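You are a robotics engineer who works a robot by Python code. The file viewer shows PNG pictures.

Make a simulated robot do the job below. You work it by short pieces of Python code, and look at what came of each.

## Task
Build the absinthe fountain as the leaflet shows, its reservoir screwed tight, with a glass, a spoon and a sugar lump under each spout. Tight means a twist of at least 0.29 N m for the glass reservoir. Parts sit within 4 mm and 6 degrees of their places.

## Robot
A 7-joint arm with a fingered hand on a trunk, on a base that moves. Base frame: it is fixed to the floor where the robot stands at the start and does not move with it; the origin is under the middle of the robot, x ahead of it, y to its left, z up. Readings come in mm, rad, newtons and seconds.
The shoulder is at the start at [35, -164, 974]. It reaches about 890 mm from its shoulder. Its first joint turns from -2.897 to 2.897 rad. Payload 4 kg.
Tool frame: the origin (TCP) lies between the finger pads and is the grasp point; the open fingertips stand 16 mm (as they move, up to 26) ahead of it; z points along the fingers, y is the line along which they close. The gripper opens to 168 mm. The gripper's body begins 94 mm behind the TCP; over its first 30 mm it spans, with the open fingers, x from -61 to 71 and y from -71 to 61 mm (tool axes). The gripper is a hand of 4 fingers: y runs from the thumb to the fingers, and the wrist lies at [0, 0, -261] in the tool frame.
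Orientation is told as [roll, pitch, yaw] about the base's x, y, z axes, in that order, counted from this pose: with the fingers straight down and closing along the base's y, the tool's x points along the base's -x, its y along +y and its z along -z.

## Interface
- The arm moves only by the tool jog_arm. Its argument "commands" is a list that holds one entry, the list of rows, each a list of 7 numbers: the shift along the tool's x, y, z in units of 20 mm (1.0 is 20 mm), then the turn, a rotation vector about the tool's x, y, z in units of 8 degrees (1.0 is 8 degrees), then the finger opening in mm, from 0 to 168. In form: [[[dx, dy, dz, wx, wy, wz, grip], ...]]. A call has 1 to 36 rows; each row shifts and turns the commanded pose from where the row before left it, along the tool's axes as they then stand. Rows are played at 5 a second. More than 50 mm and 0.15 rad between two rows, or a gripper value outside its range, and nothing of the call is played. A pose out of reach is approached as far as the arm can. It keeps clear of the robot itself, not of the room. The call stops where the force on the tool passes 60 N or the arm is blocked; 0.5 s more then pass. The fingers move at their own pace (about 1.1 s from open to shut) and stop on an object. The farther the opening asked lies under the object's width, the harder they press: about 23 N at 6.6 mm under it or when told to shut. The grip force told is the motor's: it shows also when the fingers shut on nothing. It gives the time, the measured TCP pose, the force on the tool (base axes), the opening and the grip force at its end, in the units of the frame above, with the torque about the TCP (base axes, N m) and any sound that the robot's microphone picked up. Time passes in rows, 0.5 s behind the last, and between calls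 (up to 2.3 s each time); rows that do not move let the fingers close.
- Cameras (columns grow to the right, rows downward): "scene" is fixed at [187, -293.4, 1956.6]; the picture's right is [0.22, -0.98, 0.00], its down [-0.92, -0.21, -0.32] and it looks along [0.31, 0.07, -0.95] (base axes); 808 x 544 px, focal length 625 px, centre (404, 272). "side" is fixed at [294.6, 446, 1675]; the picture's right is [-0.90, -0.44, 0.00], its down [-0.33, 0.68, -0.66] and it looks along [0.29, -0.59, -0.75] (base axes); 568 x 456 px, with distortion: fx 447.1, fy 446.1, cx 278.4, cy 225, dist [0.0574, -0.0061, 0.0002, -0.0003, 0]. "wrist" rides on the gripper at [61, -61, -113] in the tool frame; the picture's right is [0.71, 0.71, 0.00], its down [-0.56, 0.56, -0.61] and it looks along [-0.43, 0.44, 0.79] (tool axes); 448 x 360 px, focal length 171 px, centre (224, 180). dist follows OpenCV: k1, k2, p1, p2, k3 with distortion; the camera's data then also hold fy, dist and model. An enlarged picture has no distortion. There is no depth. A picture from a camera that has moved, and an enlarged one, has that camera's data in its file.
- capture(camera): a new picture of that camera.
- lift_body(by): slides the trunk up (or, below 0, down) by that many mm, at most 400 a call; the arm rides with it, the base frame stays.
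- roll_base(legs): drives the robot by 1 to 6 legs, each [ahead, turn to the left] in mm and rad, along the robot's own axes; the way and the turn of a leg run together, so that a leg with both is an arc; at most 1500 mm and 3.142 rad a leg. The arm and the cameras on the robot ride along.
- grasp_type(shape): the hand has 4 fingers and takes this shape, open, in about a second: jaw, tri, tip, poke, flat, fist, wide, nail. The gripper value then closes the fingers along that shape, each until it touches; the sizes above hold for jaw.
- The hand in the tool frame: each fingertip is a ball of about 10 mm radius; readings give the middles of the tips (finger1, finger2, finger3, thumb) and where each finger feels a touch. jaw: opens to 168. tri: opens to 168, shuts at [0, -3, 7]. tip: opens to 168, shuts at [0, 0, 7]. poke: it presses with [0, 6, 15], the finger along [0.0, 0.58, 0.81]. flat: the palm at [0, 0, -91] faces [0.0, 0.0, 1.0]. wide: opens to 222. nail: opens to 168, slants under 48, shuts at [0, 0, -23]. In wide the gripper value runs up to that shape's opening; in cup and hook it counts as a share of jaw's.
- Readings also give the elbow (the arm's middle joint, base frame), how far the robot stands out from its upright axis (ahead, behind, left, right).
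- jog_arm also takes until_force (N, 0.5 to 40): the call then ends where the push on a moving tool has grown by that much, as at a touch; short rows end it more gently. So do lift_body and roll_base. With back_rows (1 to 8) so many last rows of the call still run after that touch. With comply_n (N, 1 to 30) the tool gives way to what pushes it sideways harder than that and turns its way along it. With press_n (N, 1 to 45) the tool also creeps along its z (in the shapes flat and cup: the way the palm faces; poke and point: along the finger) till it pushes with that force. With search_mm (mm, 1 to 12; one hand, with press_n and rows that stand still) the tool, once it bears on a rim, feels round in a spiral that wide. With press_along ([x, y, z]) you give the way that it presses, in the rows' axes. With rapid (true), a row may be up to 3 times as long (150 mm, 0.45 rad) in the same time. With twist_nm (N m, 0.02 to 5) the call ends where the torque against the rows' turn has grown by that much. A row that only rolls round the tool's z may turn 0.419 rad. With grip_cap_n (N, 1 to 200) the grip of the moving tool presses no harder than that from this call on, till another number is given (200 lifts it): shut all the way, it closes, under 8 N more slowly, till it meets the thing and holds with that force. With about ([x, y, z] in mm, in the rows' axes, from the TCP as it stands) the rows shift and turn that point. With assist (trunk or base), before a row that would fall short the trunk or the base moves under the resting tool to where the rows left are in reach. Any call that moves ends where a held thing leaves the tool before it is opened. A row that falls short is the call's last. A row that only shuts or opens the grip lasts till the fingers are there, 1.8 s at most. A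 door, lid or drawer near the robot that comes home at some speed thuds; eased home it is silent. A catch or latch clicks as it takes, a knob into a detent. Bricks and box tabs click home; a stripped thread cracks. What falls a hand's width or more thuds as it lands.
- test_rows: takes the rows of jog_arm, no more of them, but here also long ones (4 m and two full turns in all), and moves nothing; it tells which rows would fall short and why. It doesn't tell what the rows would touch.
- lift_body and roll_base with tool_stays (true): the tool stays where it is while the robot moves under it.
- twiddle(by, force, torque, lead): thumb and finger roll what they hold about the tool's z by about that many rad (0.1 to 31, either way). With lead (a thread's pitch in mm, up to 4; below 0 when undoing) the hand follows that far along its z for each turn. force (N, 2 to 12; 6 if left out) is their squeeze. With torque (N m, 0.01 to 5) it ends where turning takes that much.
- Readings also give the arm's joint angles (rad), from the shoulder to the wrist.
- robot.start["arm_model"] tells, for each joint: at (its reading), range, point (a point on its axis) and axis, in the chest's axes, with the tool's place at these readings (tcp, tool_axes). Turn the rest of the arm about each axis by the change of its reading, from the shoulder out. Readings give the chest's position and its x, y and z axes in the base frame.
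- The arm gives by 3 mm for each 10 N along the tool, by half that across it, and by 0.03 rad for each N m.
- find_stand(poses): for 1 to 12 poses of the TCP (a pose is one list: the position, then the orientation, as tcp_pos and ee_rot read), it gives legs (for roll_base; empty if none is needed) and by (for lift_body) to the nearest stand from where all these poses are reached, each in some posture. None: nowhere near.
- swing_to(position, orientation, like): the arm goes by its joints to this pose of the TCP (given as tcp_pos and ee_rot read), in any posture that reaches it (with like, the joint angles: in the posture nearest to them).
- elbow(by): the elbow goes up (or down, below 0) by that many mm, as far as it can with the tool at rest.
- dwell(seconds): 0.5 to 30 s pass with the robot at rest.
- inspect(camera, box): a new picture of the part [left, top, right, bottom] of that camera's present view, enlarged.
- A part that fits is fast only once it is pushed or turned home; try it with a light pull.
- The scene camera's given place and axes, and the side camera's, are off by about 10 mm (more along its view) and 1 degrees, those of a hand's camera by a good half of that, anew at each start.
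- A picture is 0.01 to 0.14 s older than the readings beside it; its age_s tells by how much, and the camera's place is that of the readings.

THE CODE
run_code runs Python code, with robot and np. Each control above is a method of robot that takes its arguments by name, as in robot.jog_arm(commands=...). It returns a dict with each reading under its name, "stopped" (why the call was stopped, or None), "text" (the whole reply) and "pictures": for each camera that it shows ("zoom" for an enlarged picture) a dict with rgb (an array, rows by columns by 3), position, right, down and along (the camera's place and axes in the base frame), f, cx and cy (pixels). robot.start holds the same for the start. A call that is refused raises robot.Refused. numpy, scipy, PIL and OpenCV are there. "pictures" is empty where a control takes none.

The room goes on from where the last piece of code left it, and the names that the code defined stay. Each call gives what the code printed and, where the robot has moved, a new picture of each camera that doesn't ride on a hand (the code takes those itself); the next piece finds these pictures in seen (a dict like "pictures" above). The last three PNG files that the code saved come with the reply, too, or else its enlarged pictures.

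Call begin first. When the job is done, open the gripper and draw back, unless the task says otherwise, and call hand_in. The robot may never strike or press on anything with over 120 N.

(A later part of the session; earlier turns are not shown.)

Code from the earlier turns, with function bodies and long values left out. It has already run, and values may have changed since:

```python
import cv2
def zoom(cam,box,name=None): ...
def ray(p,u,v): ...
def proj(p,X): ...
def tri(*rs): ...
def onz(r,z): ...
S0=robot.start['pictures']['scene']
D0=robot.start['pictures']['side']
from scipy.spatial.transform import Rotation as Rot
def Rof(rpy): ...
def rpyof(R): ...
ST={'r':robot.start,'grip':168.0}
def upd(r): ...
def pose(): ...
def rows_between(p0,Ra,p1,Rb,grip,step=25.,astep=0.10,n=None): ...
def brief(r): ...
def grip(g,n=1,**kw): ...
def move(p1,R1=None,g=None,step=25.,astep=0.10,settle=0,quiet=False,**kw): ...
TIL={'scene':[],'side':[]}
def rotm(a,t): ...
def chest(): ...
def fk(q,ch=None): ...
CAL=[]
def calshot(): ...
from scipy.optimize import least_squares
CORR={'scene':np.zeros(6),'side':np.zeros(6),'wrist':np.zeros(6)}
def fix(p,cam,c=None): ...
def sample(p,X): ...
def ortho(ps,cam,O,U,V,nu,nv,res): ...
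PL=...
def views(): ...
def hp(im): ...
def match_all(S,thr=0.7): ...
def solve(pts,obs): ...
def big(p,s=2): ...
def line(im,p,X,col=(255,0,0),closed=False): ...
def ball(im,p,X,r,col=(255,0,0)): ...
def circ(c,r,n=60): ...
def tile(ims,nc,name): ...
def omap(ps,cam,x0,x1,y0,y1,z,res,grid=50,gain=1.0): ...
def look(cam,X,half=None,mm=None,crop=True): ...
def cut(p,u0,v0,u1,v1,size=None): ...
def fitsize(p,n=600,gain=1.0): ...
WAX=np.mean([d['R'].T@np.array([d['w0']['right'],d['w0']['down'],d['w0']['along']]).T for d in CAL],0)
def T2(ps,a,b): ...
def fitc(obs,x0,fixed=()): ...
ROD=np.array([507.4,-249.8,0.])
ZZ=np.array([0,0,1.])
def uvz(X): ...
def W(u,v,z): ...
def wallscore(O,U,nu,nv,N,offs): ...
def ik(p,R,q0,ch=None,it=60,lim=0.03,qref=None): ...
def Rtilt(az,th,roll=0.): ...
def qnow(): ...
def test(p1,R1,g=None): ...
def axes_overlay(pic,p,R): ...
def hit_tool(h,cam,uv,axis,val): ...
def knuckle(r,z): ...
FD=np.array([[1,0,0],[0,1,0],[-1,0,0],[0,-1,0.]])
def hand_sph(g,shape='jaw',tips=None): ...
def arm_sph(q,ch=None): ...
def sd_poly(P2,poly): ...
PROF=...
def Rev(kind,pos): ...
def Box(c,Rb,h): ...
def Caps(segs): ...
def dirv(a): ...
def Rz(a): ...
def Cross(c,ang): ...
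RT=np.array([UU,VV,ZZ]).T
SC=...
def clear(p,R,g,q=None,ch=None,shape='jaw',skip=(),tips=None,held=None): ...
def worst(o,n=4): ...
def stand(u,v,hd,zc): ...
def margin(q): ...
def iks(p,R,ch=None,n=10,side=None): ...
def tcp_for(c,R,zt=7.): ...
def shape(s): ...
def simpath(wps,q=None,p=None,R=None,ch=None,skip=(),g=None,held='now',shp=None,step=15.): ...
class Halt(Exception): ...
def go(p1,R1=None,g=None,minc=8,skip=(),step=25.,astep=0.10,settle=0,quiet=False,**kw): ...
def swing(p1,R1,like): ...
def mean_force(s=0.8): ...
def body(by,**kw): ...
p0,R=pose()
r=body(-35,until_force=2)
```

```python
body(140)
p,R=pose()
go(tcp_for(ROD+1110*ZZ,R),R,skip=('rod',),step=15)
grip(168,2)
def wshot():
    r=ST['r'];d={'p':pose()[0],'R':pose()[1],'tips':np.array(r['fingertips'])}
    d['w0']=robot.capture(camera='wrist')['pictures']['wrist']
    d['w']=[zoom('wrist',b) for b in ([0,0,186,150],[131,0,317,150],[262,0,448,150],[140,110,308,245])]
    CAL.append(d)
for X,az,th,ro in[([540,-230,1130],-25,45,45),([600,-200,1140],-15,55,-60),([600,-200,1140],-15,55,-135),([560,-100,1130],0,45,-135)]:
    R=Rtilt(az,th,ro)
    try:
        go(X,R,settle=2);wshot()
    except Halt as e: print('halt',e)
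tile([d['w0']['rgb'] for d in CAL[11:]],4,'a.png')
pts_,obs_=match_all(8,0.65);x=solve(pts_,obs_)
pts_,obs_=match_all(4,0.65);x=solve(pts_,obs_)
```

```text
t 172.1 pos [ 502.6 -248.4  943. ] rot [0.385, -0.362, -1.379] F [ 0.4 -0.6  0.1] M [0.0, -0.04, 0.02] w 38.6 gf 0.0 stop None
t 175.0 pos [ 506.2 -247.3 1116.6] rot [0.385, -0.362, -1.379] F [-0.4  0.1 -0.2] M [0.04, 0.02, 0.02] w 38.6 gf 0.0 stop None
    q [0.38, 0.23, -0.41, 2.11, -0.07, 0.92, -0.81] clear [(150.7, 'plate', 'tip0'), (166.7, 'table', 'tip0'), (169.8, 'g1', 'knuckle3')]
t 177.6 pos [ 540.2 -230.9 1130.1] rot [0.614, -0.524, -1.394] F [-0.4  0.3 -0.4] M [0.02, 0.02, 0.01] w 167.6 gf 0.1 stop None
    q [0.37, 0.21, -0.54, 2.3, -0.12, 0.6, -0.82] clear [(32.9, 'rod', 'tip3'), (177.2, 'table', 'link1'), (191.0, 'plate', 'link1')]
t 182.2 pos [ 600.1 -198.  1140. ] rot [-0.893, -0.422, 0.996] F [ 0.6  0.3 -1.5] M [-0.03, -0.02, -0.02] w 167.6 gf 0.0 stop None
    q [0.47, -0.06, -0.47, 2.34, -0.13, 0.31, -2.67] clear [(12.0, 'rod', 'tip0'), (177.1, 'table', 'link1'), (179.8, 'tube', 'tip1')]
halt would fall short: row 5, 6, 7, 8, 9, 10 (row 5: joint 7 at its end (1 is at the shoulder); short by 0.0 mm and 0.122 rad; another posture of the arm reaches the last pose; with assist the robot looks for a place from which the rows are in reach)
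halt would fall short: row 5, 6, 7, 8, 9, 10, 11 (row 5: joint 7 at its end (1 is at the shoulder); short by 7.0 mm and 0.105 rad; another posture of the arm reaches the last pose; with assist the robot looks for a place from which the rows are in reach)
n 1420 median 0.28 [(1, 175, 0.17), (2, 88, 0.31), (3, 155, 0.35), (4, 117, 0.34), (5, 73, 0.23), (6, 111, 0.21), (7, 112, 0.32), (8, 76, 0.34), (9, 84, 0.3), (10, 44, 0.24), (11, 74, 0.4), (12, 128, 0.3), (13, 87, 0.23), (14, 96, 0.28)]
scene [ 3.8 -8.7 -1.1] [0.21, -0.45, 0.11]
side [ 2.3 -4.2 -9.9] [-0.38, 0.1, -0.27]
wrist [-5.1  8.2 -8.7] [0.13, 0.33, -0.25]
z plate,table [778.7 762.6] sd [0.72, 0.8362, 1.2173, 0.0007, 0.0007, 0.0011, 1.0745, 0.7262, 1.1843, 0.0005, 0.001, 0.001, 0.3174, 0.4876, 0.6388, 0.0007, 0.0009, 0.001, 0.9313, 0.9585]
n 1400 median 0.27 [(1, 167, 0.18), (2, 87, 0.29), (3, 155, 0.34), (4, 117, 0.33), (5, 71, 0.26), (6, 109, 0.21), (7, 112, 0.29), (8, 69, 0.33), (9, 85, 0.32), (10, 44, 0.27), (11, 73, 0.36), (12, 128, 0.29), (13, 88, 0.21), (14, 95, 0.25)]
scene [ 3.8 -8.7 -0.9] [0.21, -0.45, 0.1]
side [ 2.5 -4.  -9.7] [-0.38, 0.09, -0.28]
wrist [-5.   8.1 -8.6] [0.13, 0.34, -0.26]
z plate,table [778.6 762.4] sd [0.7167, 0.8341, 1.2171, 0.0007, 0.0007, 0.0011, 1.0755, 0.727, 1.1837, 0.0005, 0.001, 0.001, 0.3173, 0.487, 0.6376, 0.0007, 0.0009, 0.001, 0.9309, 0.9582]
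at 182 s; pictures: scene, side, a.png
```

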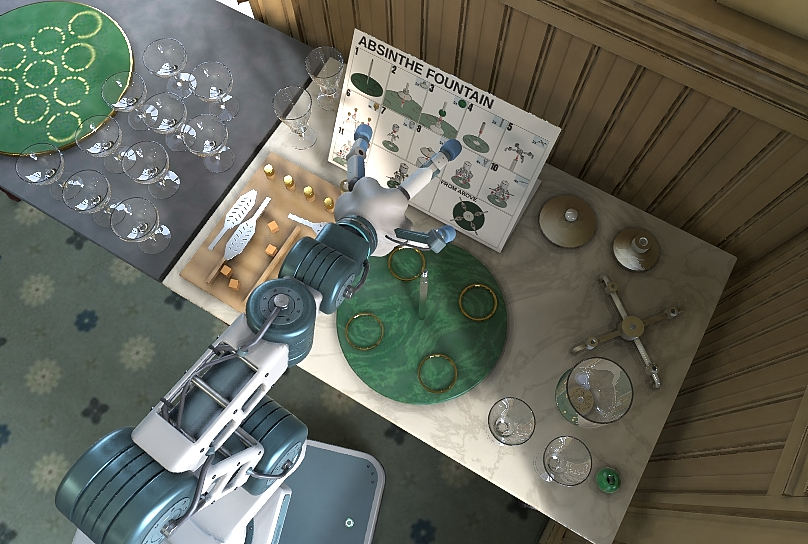

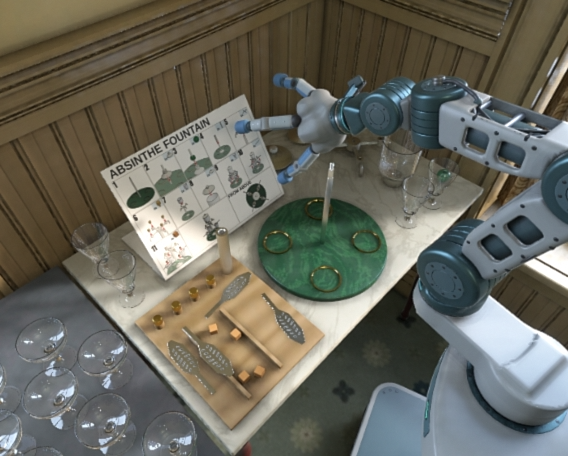

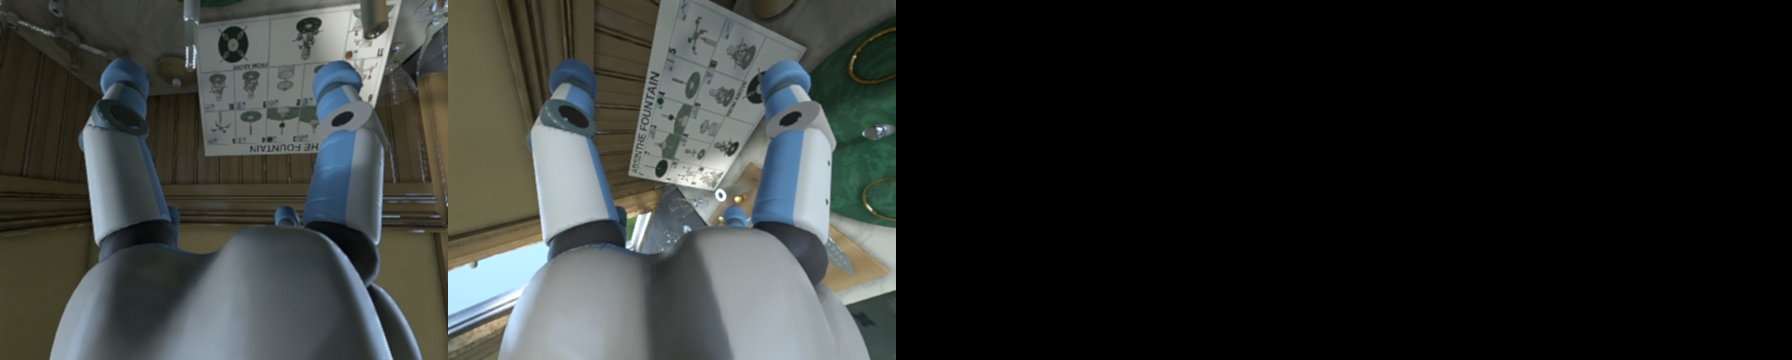

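```python
p,R=pose();tips=p+np.array(ST['r']['fingertips'])@R.T
TP=[[fitsize(look(c,X-4*R[:,2],mm=24),400) for c in('scene','side')] for X in tips]
ims=[]
for c in(0,1):
    for i in range(4):
        pic=TP[i][c];im=pic['rgb'].copy()
        k=knuckle(93.5,7);d=np.array([93.5,7])-k;d/=np.linalg.norm(d);dw=R@(FD[i]*d[0]+ZZ*d[1]);X=p+R@(FD[i]*93.5+7*ZZ)
        line(im,pic,np.array([X+dw*12,X-dw*30]),(255,255,0));ball(im,pic,X,12);ball(im,pic,X,0.5)
        ims.append(im)
tile(ims,4,'a.png');print(ST['r']['fingertips'])
```

```text
[[93.8, 0.1, 6.5], [-0.1, 94.0, 7.1], [-94.1, 0.5, 7.1], [-0.1, -92.7, 7.1]]
at 182 s; pictures: a.png
```

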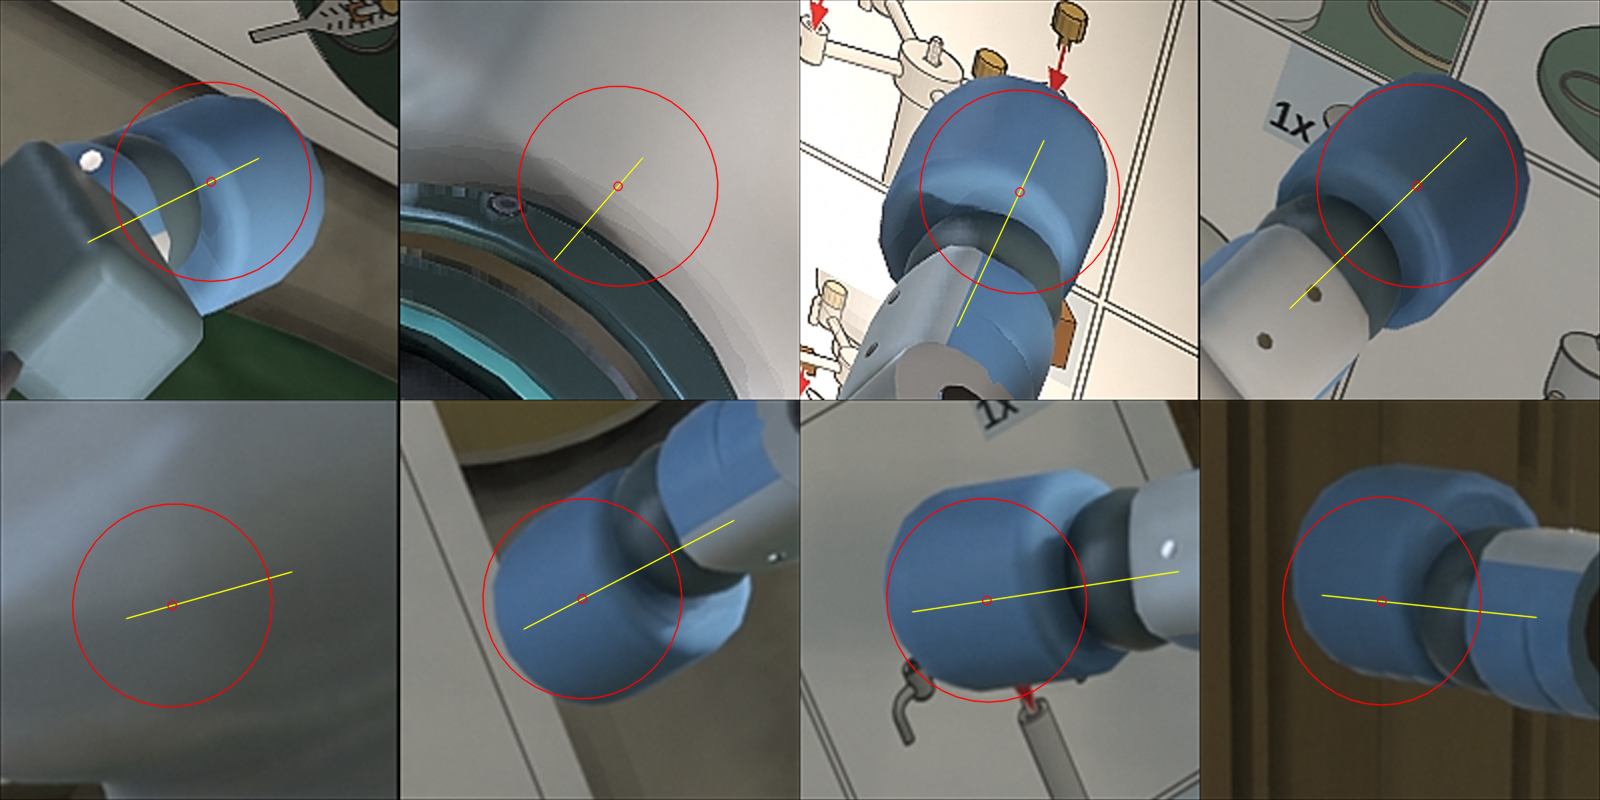

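```python
for cam,c0 in(('scene',S0),('side',D0)):
    Rm=np.array([c0['right'],c0['down'],c0['along']]);CORR[cam][:3]+=Rm@np.array([0,0,-1.4])
CORR['wrist'][:3]+=WAX.T@np.array([0,0,1.2])
DZ=-2.9;ZT,ZP,ZTR=761.,777.,771.
SC.update({'table':Box(W(122,0,ZT-50),RT,[318,490,50]),'table2':Box(W(122,1000,ZT-50),RT,[330,505,50]),'tray':Box(W(-5.5,327.5,ZT+5),RT,[164,139,5]),'cross':Cross([570.6,-644.7,ZT+20],33.4)})
for k,f in list(SC.items()):
    if hasattr(f,'kind'): SC[k]=Rev(f.kind,f.pos+DZ*ZZ)
R=Rtilt(-15,20,0)
go([480,-150,1200],R,g=38)
body(60)
FL=[]
for X,R in[([330,-100,1230],Rtilt(-15,5,0)),([330,-100,1230],Rtilt(-15,5,75)),([330,-100,1230],Rtilt(-15,5,150))]:
    try:
        go(X,R);FL.append(robot.capture(camera='wrist')['pictures']['wrist'])
    except Halt as e: print(e)
def floormap(pics,cam):
    ims=[]
    for p in pics:
        q=dict(p)
        if cam=='wrist':
            im=p['rgb'].copy();im[225:]=0;q['rgb']=im
        ims.append(omap([q],cam,-900,900,-900,900,0,3.0,200,1.6))
    return ims
tile(floormap(FL+[robot.start['pictures']['wrist']],'wrist')+floormap([S0],'scene')+floormap([D0],'side'),3,'a.png')
tile([big(p)['rgb'] for p in FL],2,'b.png')
```

```text
t 185.2 pos [ 479.7 -151.7 1198.9] rot [-0.005, -0.347, -0.266] F [0.4 0.1 0.2] M [-0.03, 0.02, 0.01] w 37.4 gf 0.0 stop None
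    q [0.46, -0.2, -0.43, 1.77, 0.06, 1.46, -1.62] clear [(81.2, 'rod', 'knuckle0'), (179.5, 'table', 'link1'), (191.8, 'plate', 'link1')]
t 186.0 pos [ 479.9 -151.3 1214.1] rot [-0.002, -0.347, -0.265] F [-0.7  0.  -0.2] M [0.01, -0.03, 0.03] w 37.6 gf 0.1 stop None
t 187.7 pos [ 328.7 -102.3 1230.4] rot [0.003, -0.092, -0.265] F [-0.4 -0.4  0. ] M [0.03, -0.04, 0.0] w 37.6 gf 0.0 stop None
    q [0.42, -0.14, -0.7, 1.8, 0.01, 1.95, -1.6] clear [(168.5, 'rod', 'tip3'), (190.3, 'table', 'link1'), (201.7, 'plate', 'link1')]
t 191.0 pos [ 330.7  -97.4 1229.4] rot [0.078, -0.022, -1.568] F [0.1 0.4 0.2] M [0.04, 0.01, 0.01] w 37.6 gf 0.2 stop None
    q [0.18, 0.39, -0.67, 1.79, 0.06, 1.94, -0.64] clear [(192.7, 'table', 'link1'), (204.5, 'plate', 'link1'), (208.3, 'tray', 'link1')]
t 194.3 pos [ 330.3 -100.8 1230.6] rot [0.042, 0.08, -2.875] F [ 0.2 -0.1 -0.2] M [-0.02, 0.03, 0.03] w 37.6 gf 0.1 stop None
    q [-0.04, 0.84, -0.6, 1.76, 0.15, 1.91, 0.36] clear [(193.5, 'table', 'link1'), (206.7, 'tray', 'link1'), (212.9, 'plate', 'link1')]
at 194 s; pictures: scene, side, a.png, b.png
```

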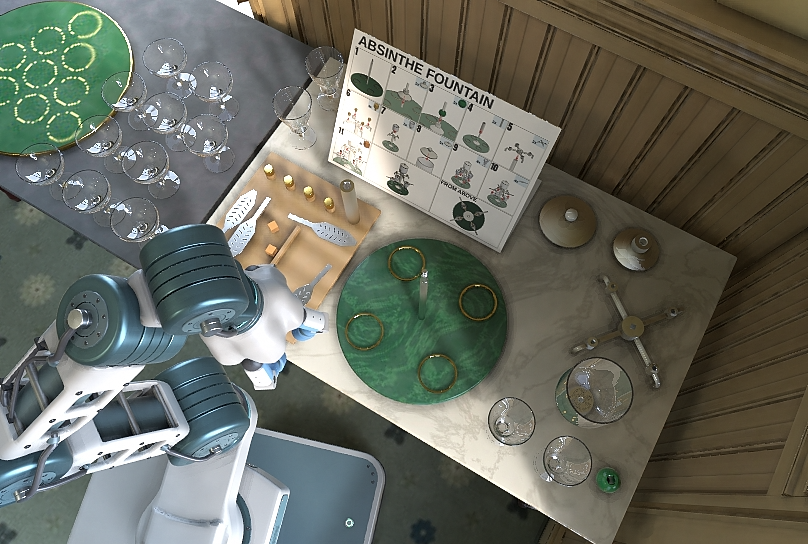

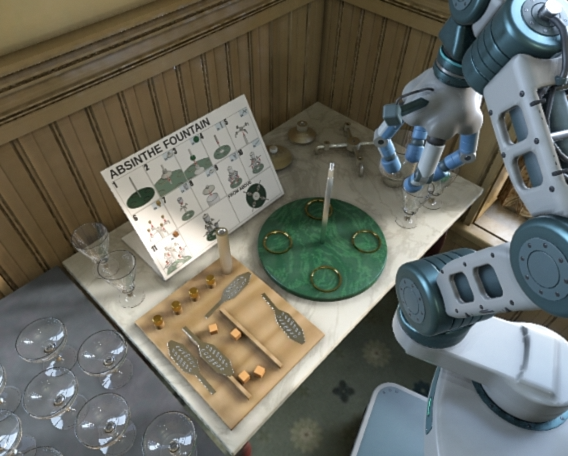

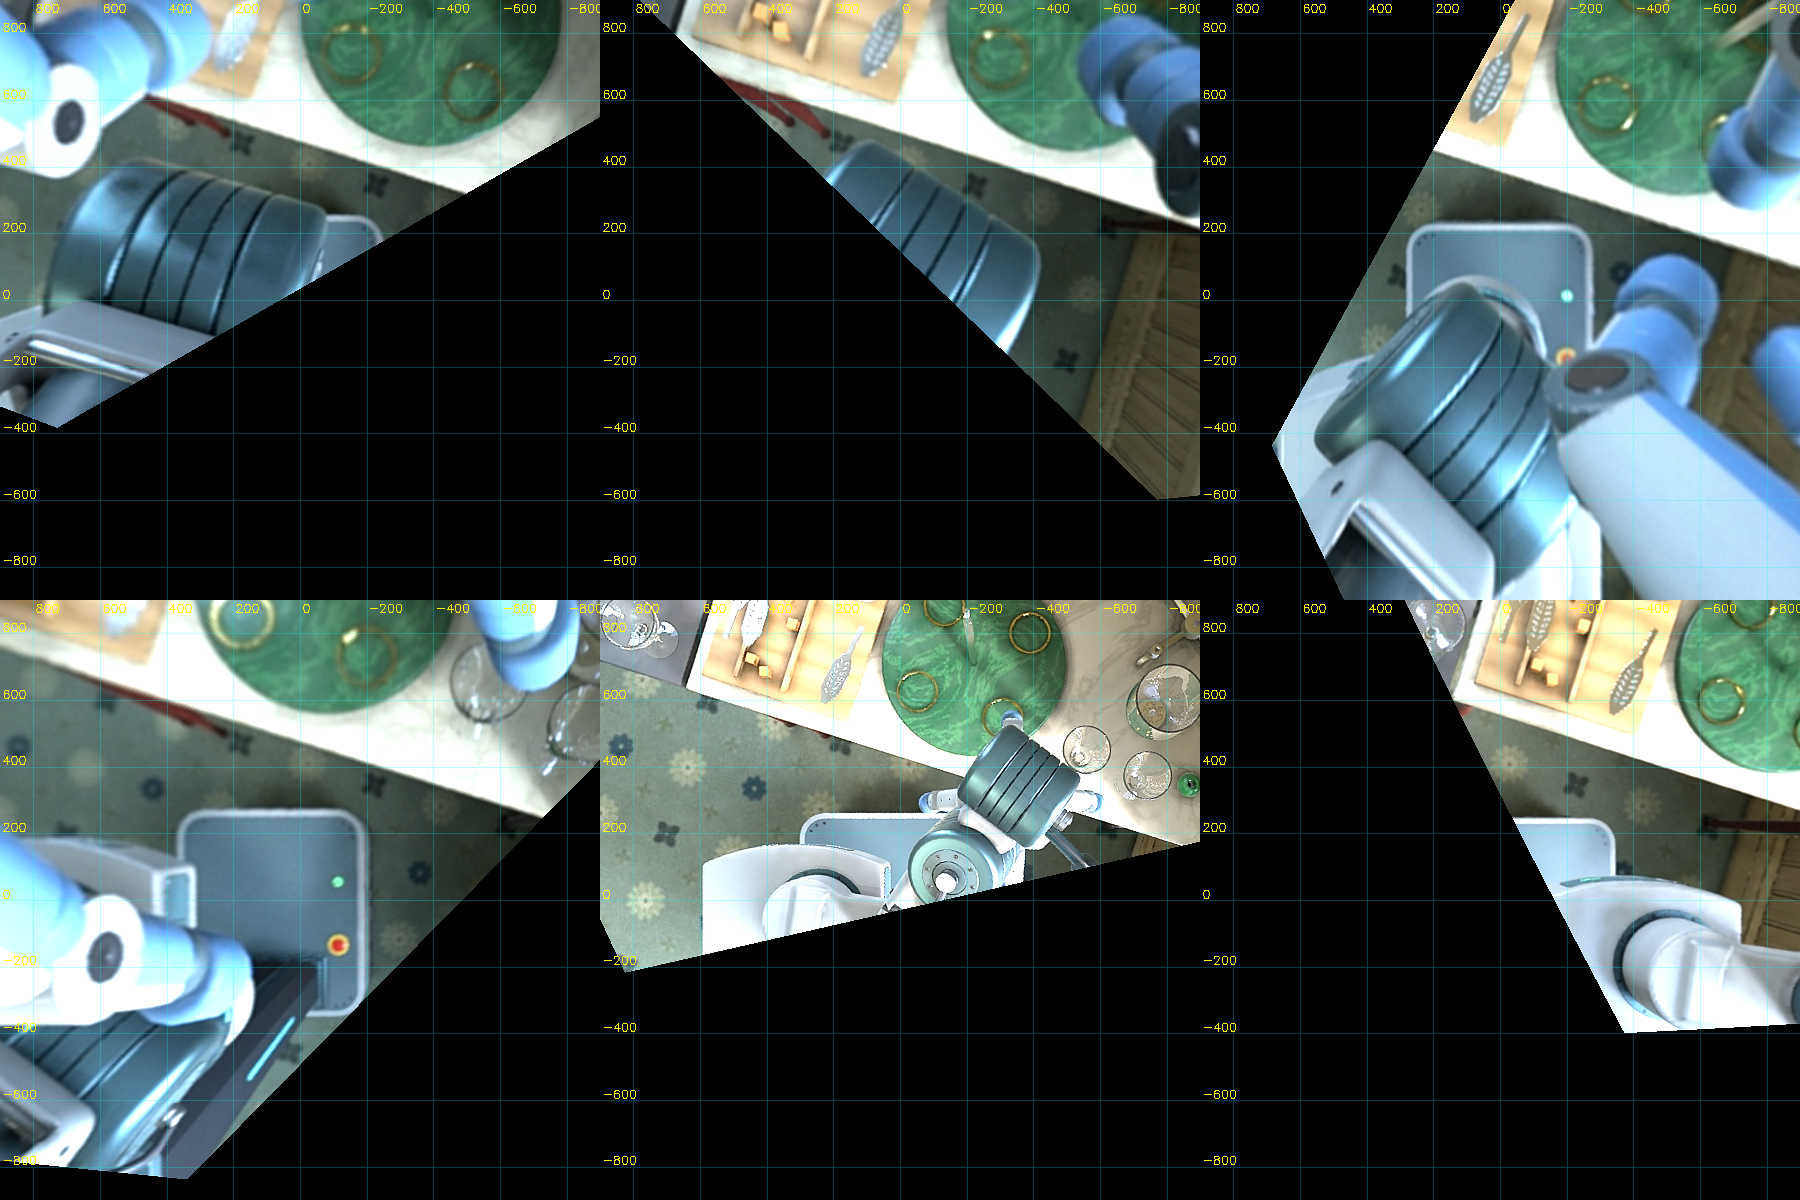

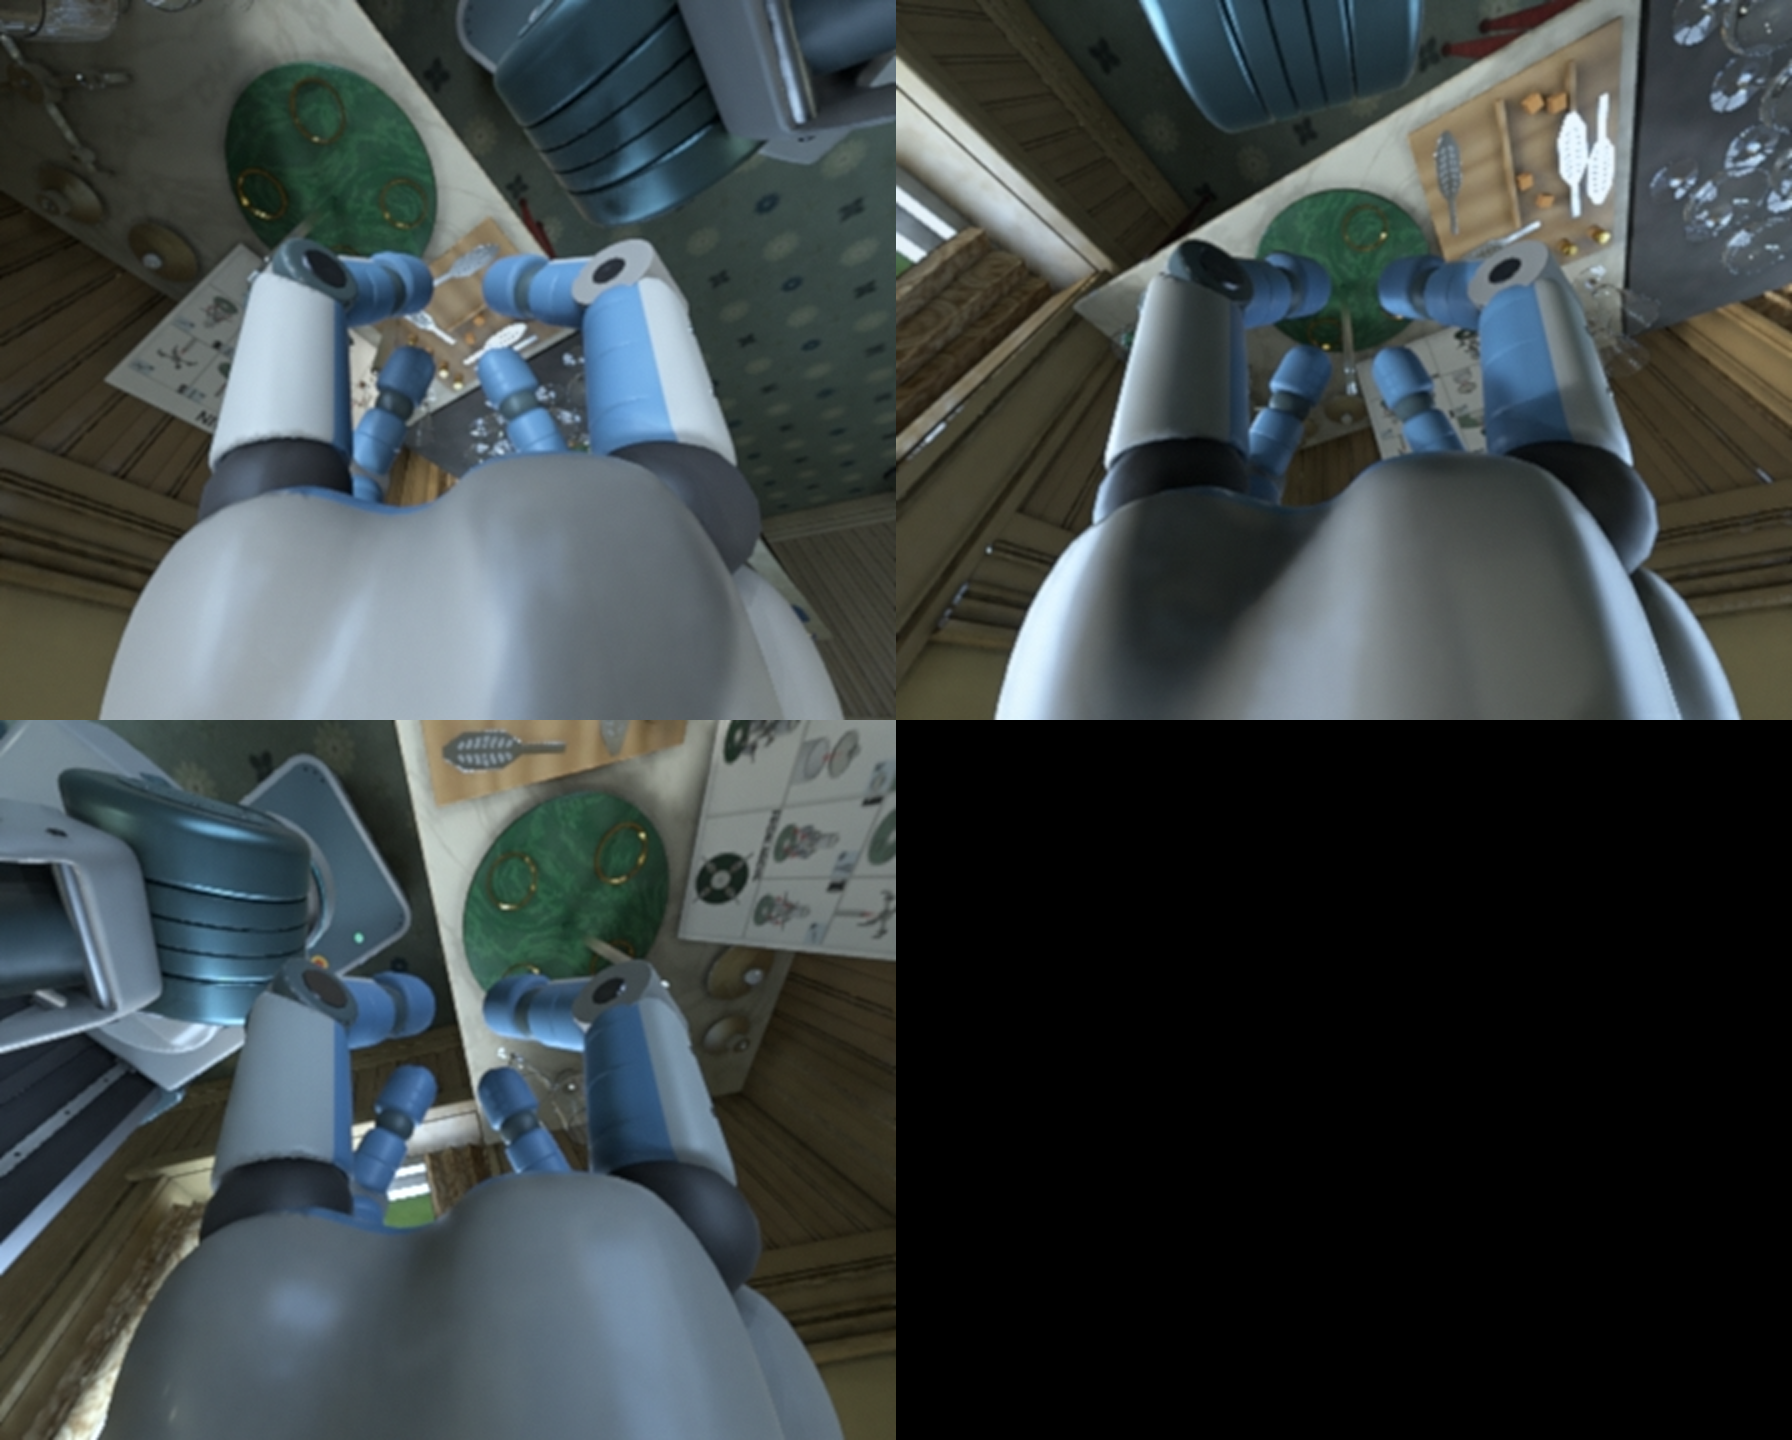

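```python
def basep():
    x,y,h=ST['r']['robot x, y, heading'];return np.array([x,y,0.]),np.degrees(h)
def baseuv():
    b,h=basep();return (*uvz(b)[:2].round(1),round(h,1))
def roll(legs,**kw):
    r=upd(robot.roll_base(legs=[[float(a),float(np.radians(b))] for a,b in legs],**kw));brief(r);print('    base',baseuv(),'out',r['stands out']);return r
go([330,-100,1230],Rtilt(-15,5,60))
print(baseuv(),ST['r']['stands out'],ST['r']['chest position'])
roll([(0,72.4)])
roll([(-(baseuv()[1]+80),0)])
roll([(0,-17.6-basep()[1])])
```

```text
t 197.9 pos [ 329.8 -100.3 1230.5] rot [0.072, -0.051, -1.309] F [-0.2 -0.2  1.1] M [0.0, -0.01, -0.01] w 37.6 gf 0.1 stop None
    q [0.24, 0.28, -0.69, 1.8, 0.04, 1.94, -0.81] clear [(192.7, 'table', 'link1'), (206.5, 'tray', 'link1'), (209.3, 'plate', 'link1')]
(np.float64(-553.8), np.float64(86.1), np.float64(0.1)) [404.0, 255.0, 267.0, 267.0] [0.0, 1.2, 1105.6]
t 201.4 pos [ 194.6  284.8 1229.4] rot [0.073, -0.049, -0.053] F [ 0.6 -0.6  0.5] M [0.04, 0.02, -0.02] w 37.6 gf 0.1 stop None
    base (np.float64(-559.1), np.float64(83.0), np.float64(72.1)) out [404.0, 263.0, 267.0, 267.0]
t 202.9 pos [ 145.4  130.1 1229.6] rot [0.073, -0.049, -0.053] F [0.  0.4 0.1] M [0.01, 0.03, -0.01] w 37.6 gf 0.0 stop None
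    base (np.float64(-561.1), np.float64(-76.5), np.float64(72.2)) out [405.0, 255.0, 267.0, 267.0]
t 207.0 pos [ 234.2 -352.5 1229.4] rot [0.071, -0.05, -1.625] F [-0.5 -0.5  0.3] M [-0.01, 0.0, 0.0] w 37.6 gf 0.0 stop None
    base (np.float64(-560.5), np.float64(-76.5), np.float64(-17.9)) out [404.0, 255.0, 267.0, 267.0]
at 207 s; pictures: scene, side
```

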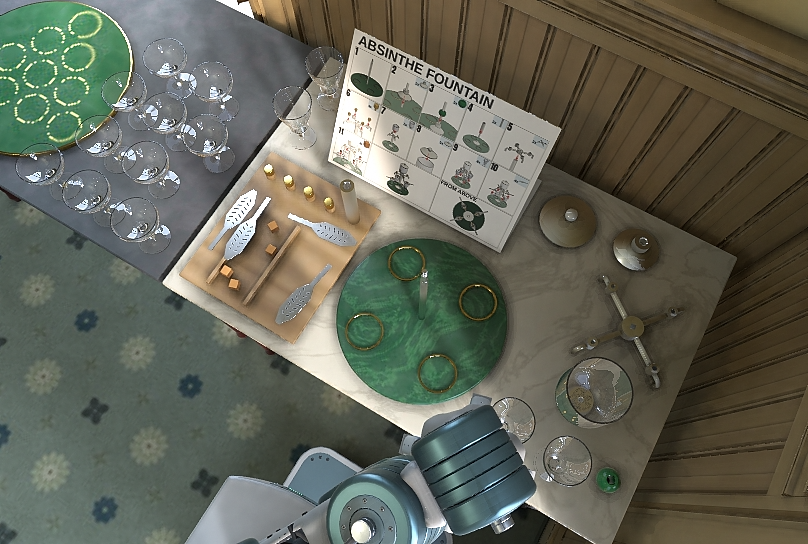

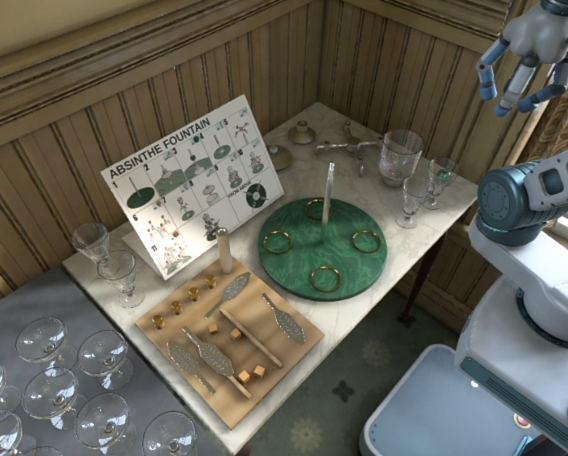

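```python
roll([(100,0)])
FOOT=np.array([744.8,-644.3,ZT])
R=Rtilt(-33,27,45)
print([q.round(2).tolist() for q in iks(tcp_for(FOOT+45*ZZ,R),R,None,10)[:3]])
go([450,-390,1200],Rtilt(-28,20,45))
go(tcp_for(FOOT+330*ZZ,R)-dirv(-33)*60,R,g=70)
go(tcp_for(FOOT+110*ZZ,R),R,settle=2)
def draw_rev(im,pic,kind,pos,Rb=np.eye(3),col=(255,0,0),idx=None):
    for j,(r_,z) in enumerate(PROF[kind]):
        if r_>0 and (idx is None or j in idx): line(im,pic,np.array(pos)+circ([0,0,z],r_)@Rb.T,col)
def show(X,mm,draw=None,cams=('scene','side','wrist'),n=600,name='a.png',gain=1.25):
    pics=[fitsize(look(c,X,mm=mm),n,gain) for c in cams];ims=[]
    for pic in pics:
        im=pic['rgb'].copy()
        if draw: draw(im,pic)
        ims.append(im)
    if name: tile(ims,len(cams),name)
    return pics
pics=show(FOOT+30*ZZ,70,lambda im,p:draw_rev(im,p,'foot',FOOT,idx=(2,5)))
```

```text
t 208.3 pos [ 330.2 -383.1 1229.7] rot [0.071, -0.05, -1.625] F [ 0.5 -0.3  0.8] M [0.01, 0.04, -0.03] w 37.6 gf 0.2 stop None
    base (np.float64(-459.5), np.float64(-80.2), np.float64(-18.0)) out [405.0, 255.0, 267.0, 267.0]
[[0.15, 0.2, 1.08, 1.17, -0.04, 0.42, -0.84], [0.74, -0.59, 1.17, 1.01, 0.06, 0.5, -0.71], [0.82, -0.7, 1.21, 0.91, 0.08, 0.55, -0.7]]
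t 209.8 pos [ 449.7 -388.2 1200.8] rot [0.248, -0.242, -1.304] F [0.9 0.5 0.6] M [0.01, 0.01, -0.02] w 37.6 gf 0.0 stop None
    q [0.14, -0.01, -0.64, 1.95, 0.16, 1.48, -0.9] clear [(95.4, 'g1', 'link1'), (155.0, 'plate', 'link1'), (155.9, 'table', 'link1')]
t 213.1 pos [ 691.6 -610.4 1098.3] rot [0.353, -0.328, -1.42] F [ 0.3 -0.5  0.2] M [0.04, 0.03, -0.02] w 69.5 gf 0.0 stop None
    q [0.37, -0.09, 0.43, 1.26, -0.02, 0.97, -0.78] clear [(87.3, 'g1', 'link1'), (123.4, 'wallB', 'tip1'), (149.0, 'g2', 'link1')]
t 216.0 pos [ 742.3 -642.3  875.8] rot [0.342, -0.325, -1.415] F [ 0.2 -0.2 -0.8] M [0.0, 0.0, -0.01] w 69.5 gf 0.1 stop None
    q [0.35, -0.08, 0.93, 1.21, -0.0, 0.53, -0.8] clear [(41.6, 'foot', 'tip0'), (65.7, 'wallB', 'tip1'), (81.7, 'cross', 'tip3')]
at 216 s; pictures: scene, side, a.png
```

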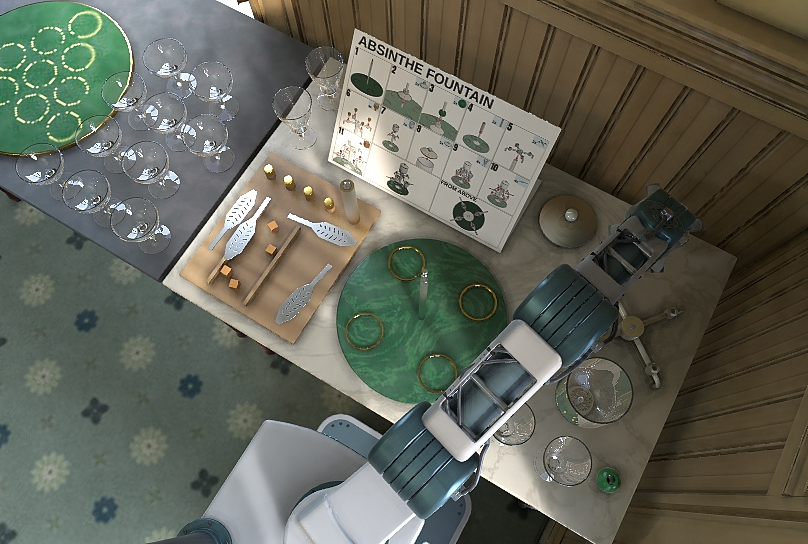

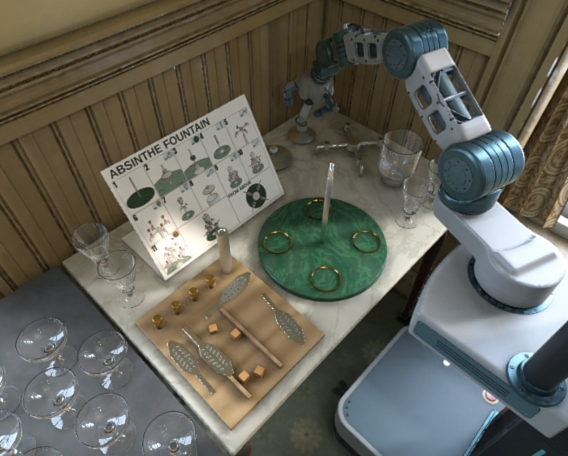

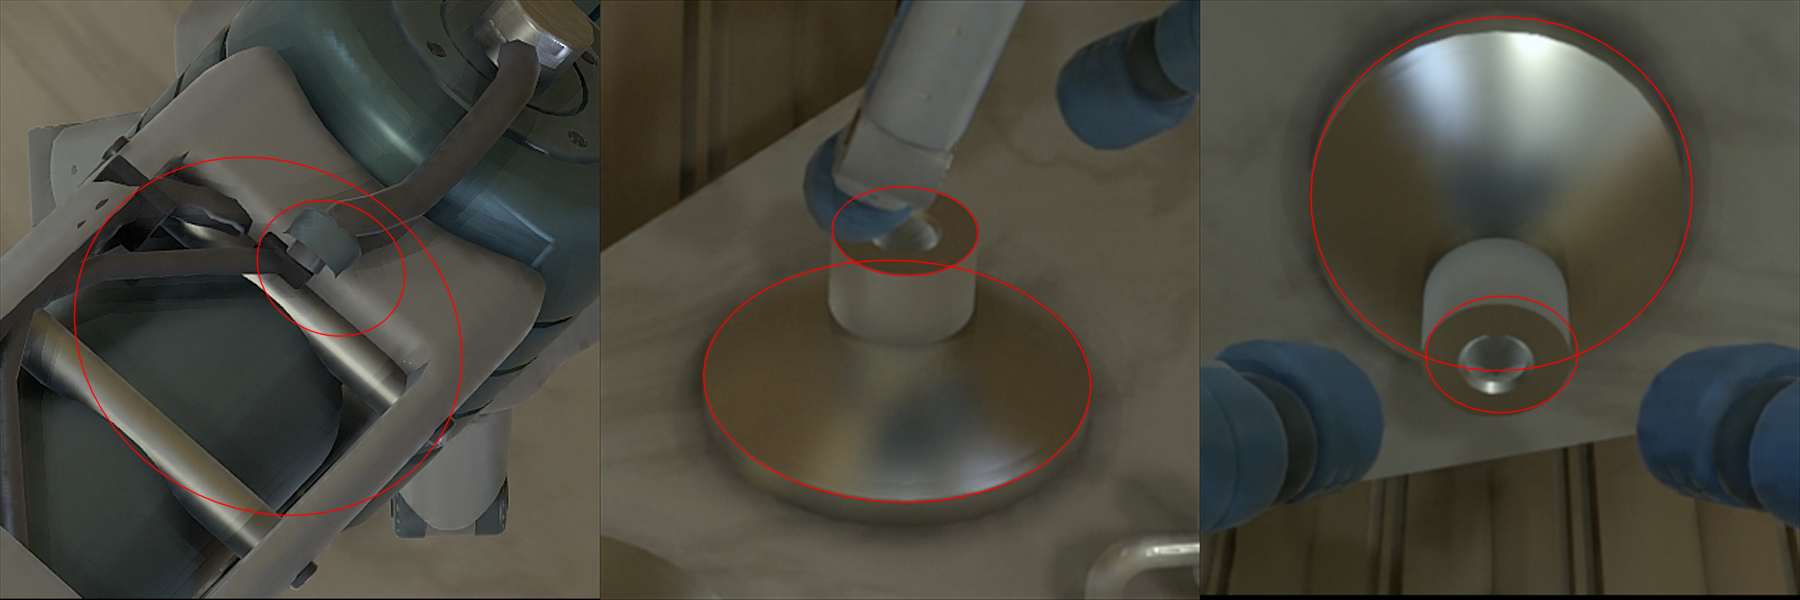

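```python
p,R=pose()
def draw_tips(im,pic,g=None):
    p,R=pose()
    for t in ST['r']['fingertips']: ball(im,pic,p+R@np.array(t),10,(255,255,0))
    for z in(-165,-150): line(im,pic,p+circ([0,0,z],36)@R.T,(255,255,0))
pics=show(p-60*R[:,2],130,draw_tips,cams=('side',),n=900,name='a.png')
def wcheck(planes=('plate','leaf'),S_=10):
    """shift (base axes) that the wrist view needs to agree with the fixed cameras"""
    ws=[zoom('wrist',b) for b in ([140,110,308,245],[262,0,448,150],[131,0,317,150],[0,0,186,150])]
    rows=[];c=fix(ws[0],'wrist')
    for name in planes:
        O,U,V,nu,nv,res=PL[name];O=O+np.array([0,0,-1.4])
        a,ma=ortho(TIL['scene'],'scene',O,U,V,nu,nv,res);b,mb=ortho(ws,'wrist',O,U,V,nu,nv,res);A=hp(a);B=hp(b);h=18
        for j in range(h+S_+1,nv-h-S_-1,25):
            for i in range(h+S_+1,nu-h-S_-1,25):
                X=O+i*res*U+j*res*V
                if name=='plate' and np.hypot(X[0]-507,X[1]+250)>140: continue
                if name=='leaf' and not(50<i<440 and 50<j<325): continue
                if not(ma[j-h:j+h+1,i-h:i+h+1].all() and mb[j-h-S_:j+h+S_+1,i-h-S_:i+h+S_+1].all()): continue
                m=cv2.matchTemplate(B[j-h-S_:j+h+S_+1,i-h-S_:i+h+S_+1],A[j-h:j+h+1,i-h:i+h+1],cv2.TM_CCOEFF_NORMED);_,mx,_,(x_,y_)=cv2.minMaxLoc(m)
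                if mx<0.7 or min(x_,y_)==0 or max(x_,y_)==2*S_: continue
                dx=0.5*(m[y_,x_+1]-m[y_,x_-1])/(2*mx-m[y_,x_+1]-m[y_,x_-1]);dy=0.5*(m[y_+1,x_]-m[y_-1,x_])/(2*mx-m[y_+1,x_]-m[y_-1,x_])
                Y=X+(x_-S_+dx)*res*U+(y_-S_+dy)*res*V;d=Y-c['position'];rows.append((X,d/np.linalg.norm(d)))
    if len(rows)<5: return None
    X=np.array([r[0] for r in rows]);Dd=np.array([r[1] for r in rows])
    def f(x):
        d=Dd@Rot.from_rotvec(x[3:]).as_matrix().T;w=X-c['position']-x[:3]
        return np.r_[(w-(w*d).sum(1)[:,None]*d).ravel()/0.4,x[3:]/0.003]
    s=least_squares(f,np.zeros(6),loss='soft_l1',x_scale=[1,1,1,.003,.003,.003])
    return len(rows),s.x[:3],(s.x[3:]*1000),round(float(np.median(np.abs(s.fun))*0.4),2)
go(tcp_for(FOOT+300*ZZ,R)-dirv(-33)*80,R)
go([520,-370,1130],Rtilt(-20,12,-20),g=168,settle=2);print(wcheck())
go([520,-270,1130],Rtilt(-10,12,45),g=168,settle=2);print(wcheck())
go([520,-270,1130],Rtilt(-10,12,135),g=168,settle=2);print(wcheck())
```

```text
t 218.3 pos [ 674.5 -600.2 1068.3] rot [0.342, -0.326, -1.415] F [ 0.5  0.3 -0.1] M [-0.01, 0.0, 0.04] w 69.5 gf 0.1 stop None
    q [0.36, -0.09, 0.36, 1.47, -0.0, 0.85, -0.79] clear [(54.4, 'foot', 'tip3'), (71.1, 'wallB', 'tip1'), (86.3, 'cross', 'tip3')]
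t 221.7 pos [ 521.5 -369.7 1129.1] rot [-0.075, -0.197, 0.009] F [ 0.5 -0.9 -1.2] M [0.0, 0.0, -0.01] w 167.8 gf 0.0 stop None
    q [0.28, -0.41, -0.34, 1.97, 0.14, 1.3, -1.89] clear [(60.3, 'rod', 'tip1'), (86.9, 'g1', 'link1'), (119.4, 'wallB', 'tip1')]
(194, array([-0.8,  0.2, -1.1]), array([1.3, 0.5, 2.4]), 0.17)
t 224.5 pos [ 519.3 -269.  1131.5] rot [0.152, -0.149, -0.977] F [-0.2  1.4  0.2] M [0.04, 0.0, -0.01] w 167.8 gf 0.1 stop None
    q [0.02, -0.41, -0.44, 2.05, 0.22, 1.33, -0.75] clear [(60.4, 'rod', 'tip1'), (91.9, 'g1', 'link1'), (151.1, 'plate', 'link1')]
(190, array([-0.4, -0.2,  0.3]), array([-0.3,  0.4, -0.3]), 0.14)
t 228.2 pos [ 519.7 -269.8 1129.5] rot [0.15, 0.149, -2.517] F [-0.3 -0.3 -0.6] M [0.0, -0.03, 0.01] w 167.8 gf 0.2 stop None
    q [-0.03, -0.29, -0.45, 2.05, 0.16, 1.33, 0.81] clear [(74.5, 'rod', 'tip3'), (112.9, 'g1', 'link1'), (150.1, 'plate', 'link1')]
(120, array([-1.1,  2.3, -2.4]), array([ 1. , -1.6, -2.8]), 0.2)
at 228 s; pictures: scene, side, a.png
```

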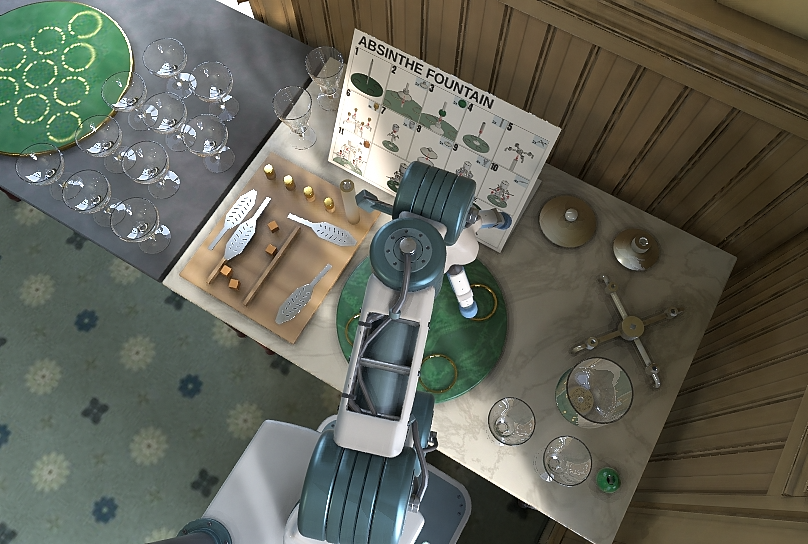

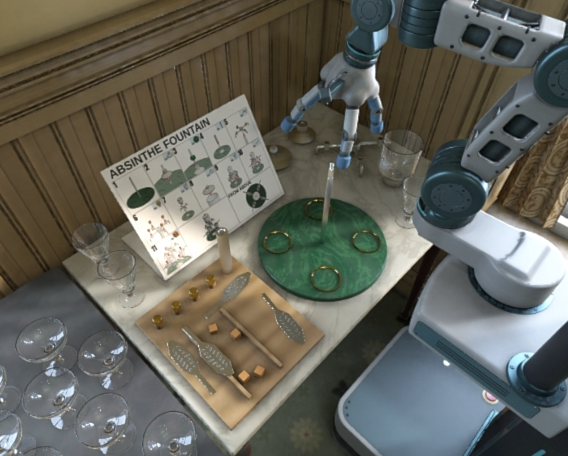

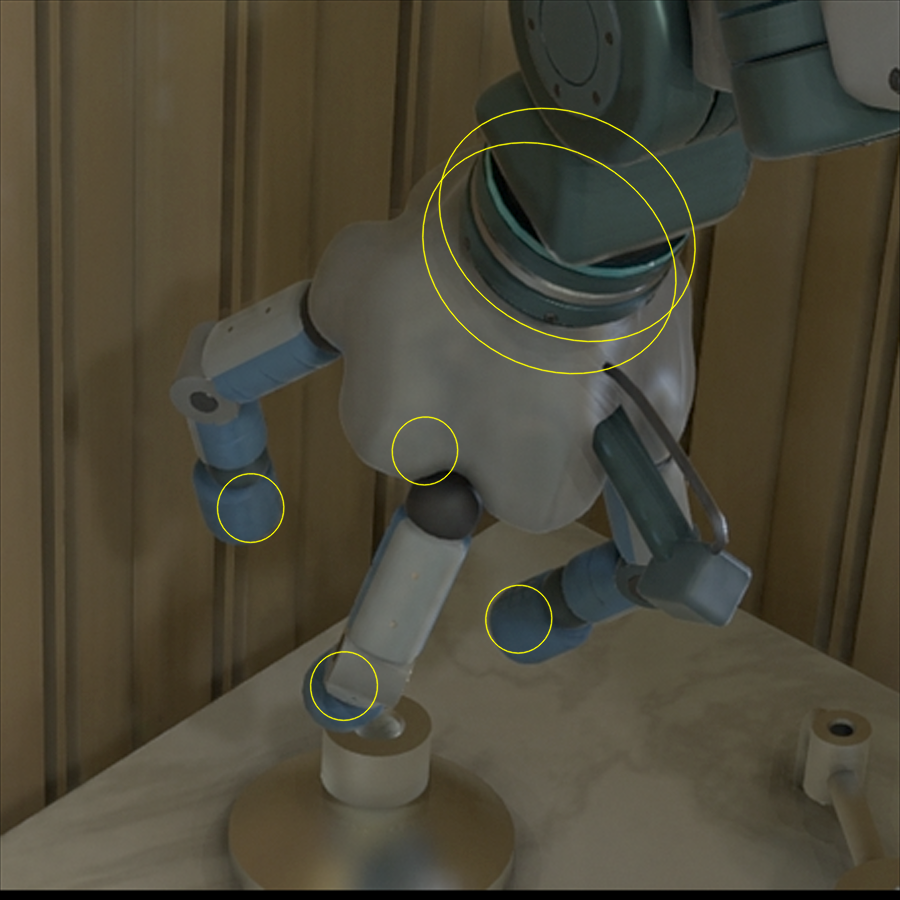

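```python
R=Rtilt(-33,27,45)
go([560,-400,1150],Rtilt(-22,20,60),g=60,quiet=True)
go(tcp_for(FOOT+300*ZZ,R)-dirv(-33)*70,R,quiet=True)
go(tcp_for(FOOT+90*ZZ,R),R,quiet=True)
print(mean_force())
r=go(tcp_for(FOOT+46*ZZ,R),R,skip=('foot',),step=5,until_force=2.5,settle=1)
pics=show(FOOT+35*ZZ,60,lambda im,p:draw_rev(im,p,'foot',FOOT,idx=(2,5)),cams=('side','wrist'),n=700)
def tipsw():
    p,R=pose();return p+np.array(ST['r']['fingertips'])@R.T
print(tipsw()-FOOT,r.get('touch'))
```

```text
(array([ 0.6, -0.9,  0.6]), array([ 0.,  0., -0.]))
t 239.4 pos [ 742.7 -645.   811.6] rot [0.353, -0.323, -1.423] F [-0.1  0.8 -0.8] M [-0.01, 0.01, -0.01] w 59.3 gf 0.0 stop None
    q [0.37, -0.1, 1.08, 1.18, -0.01, 0.41, -0.78] clear [(22.9, 'table', 'tip0'), (41.8, 'cross', 'knuckle3'), (46.6, 'lid', 'tip0')]
[[ -4.5  34.8  31.8]
 [ 36.8   6.7  57.2]
 [  6.  -38.4  57.3]
 [-36.  -12.4  30.7]] None
at 239 s; pictures: scene, side, a.png
```

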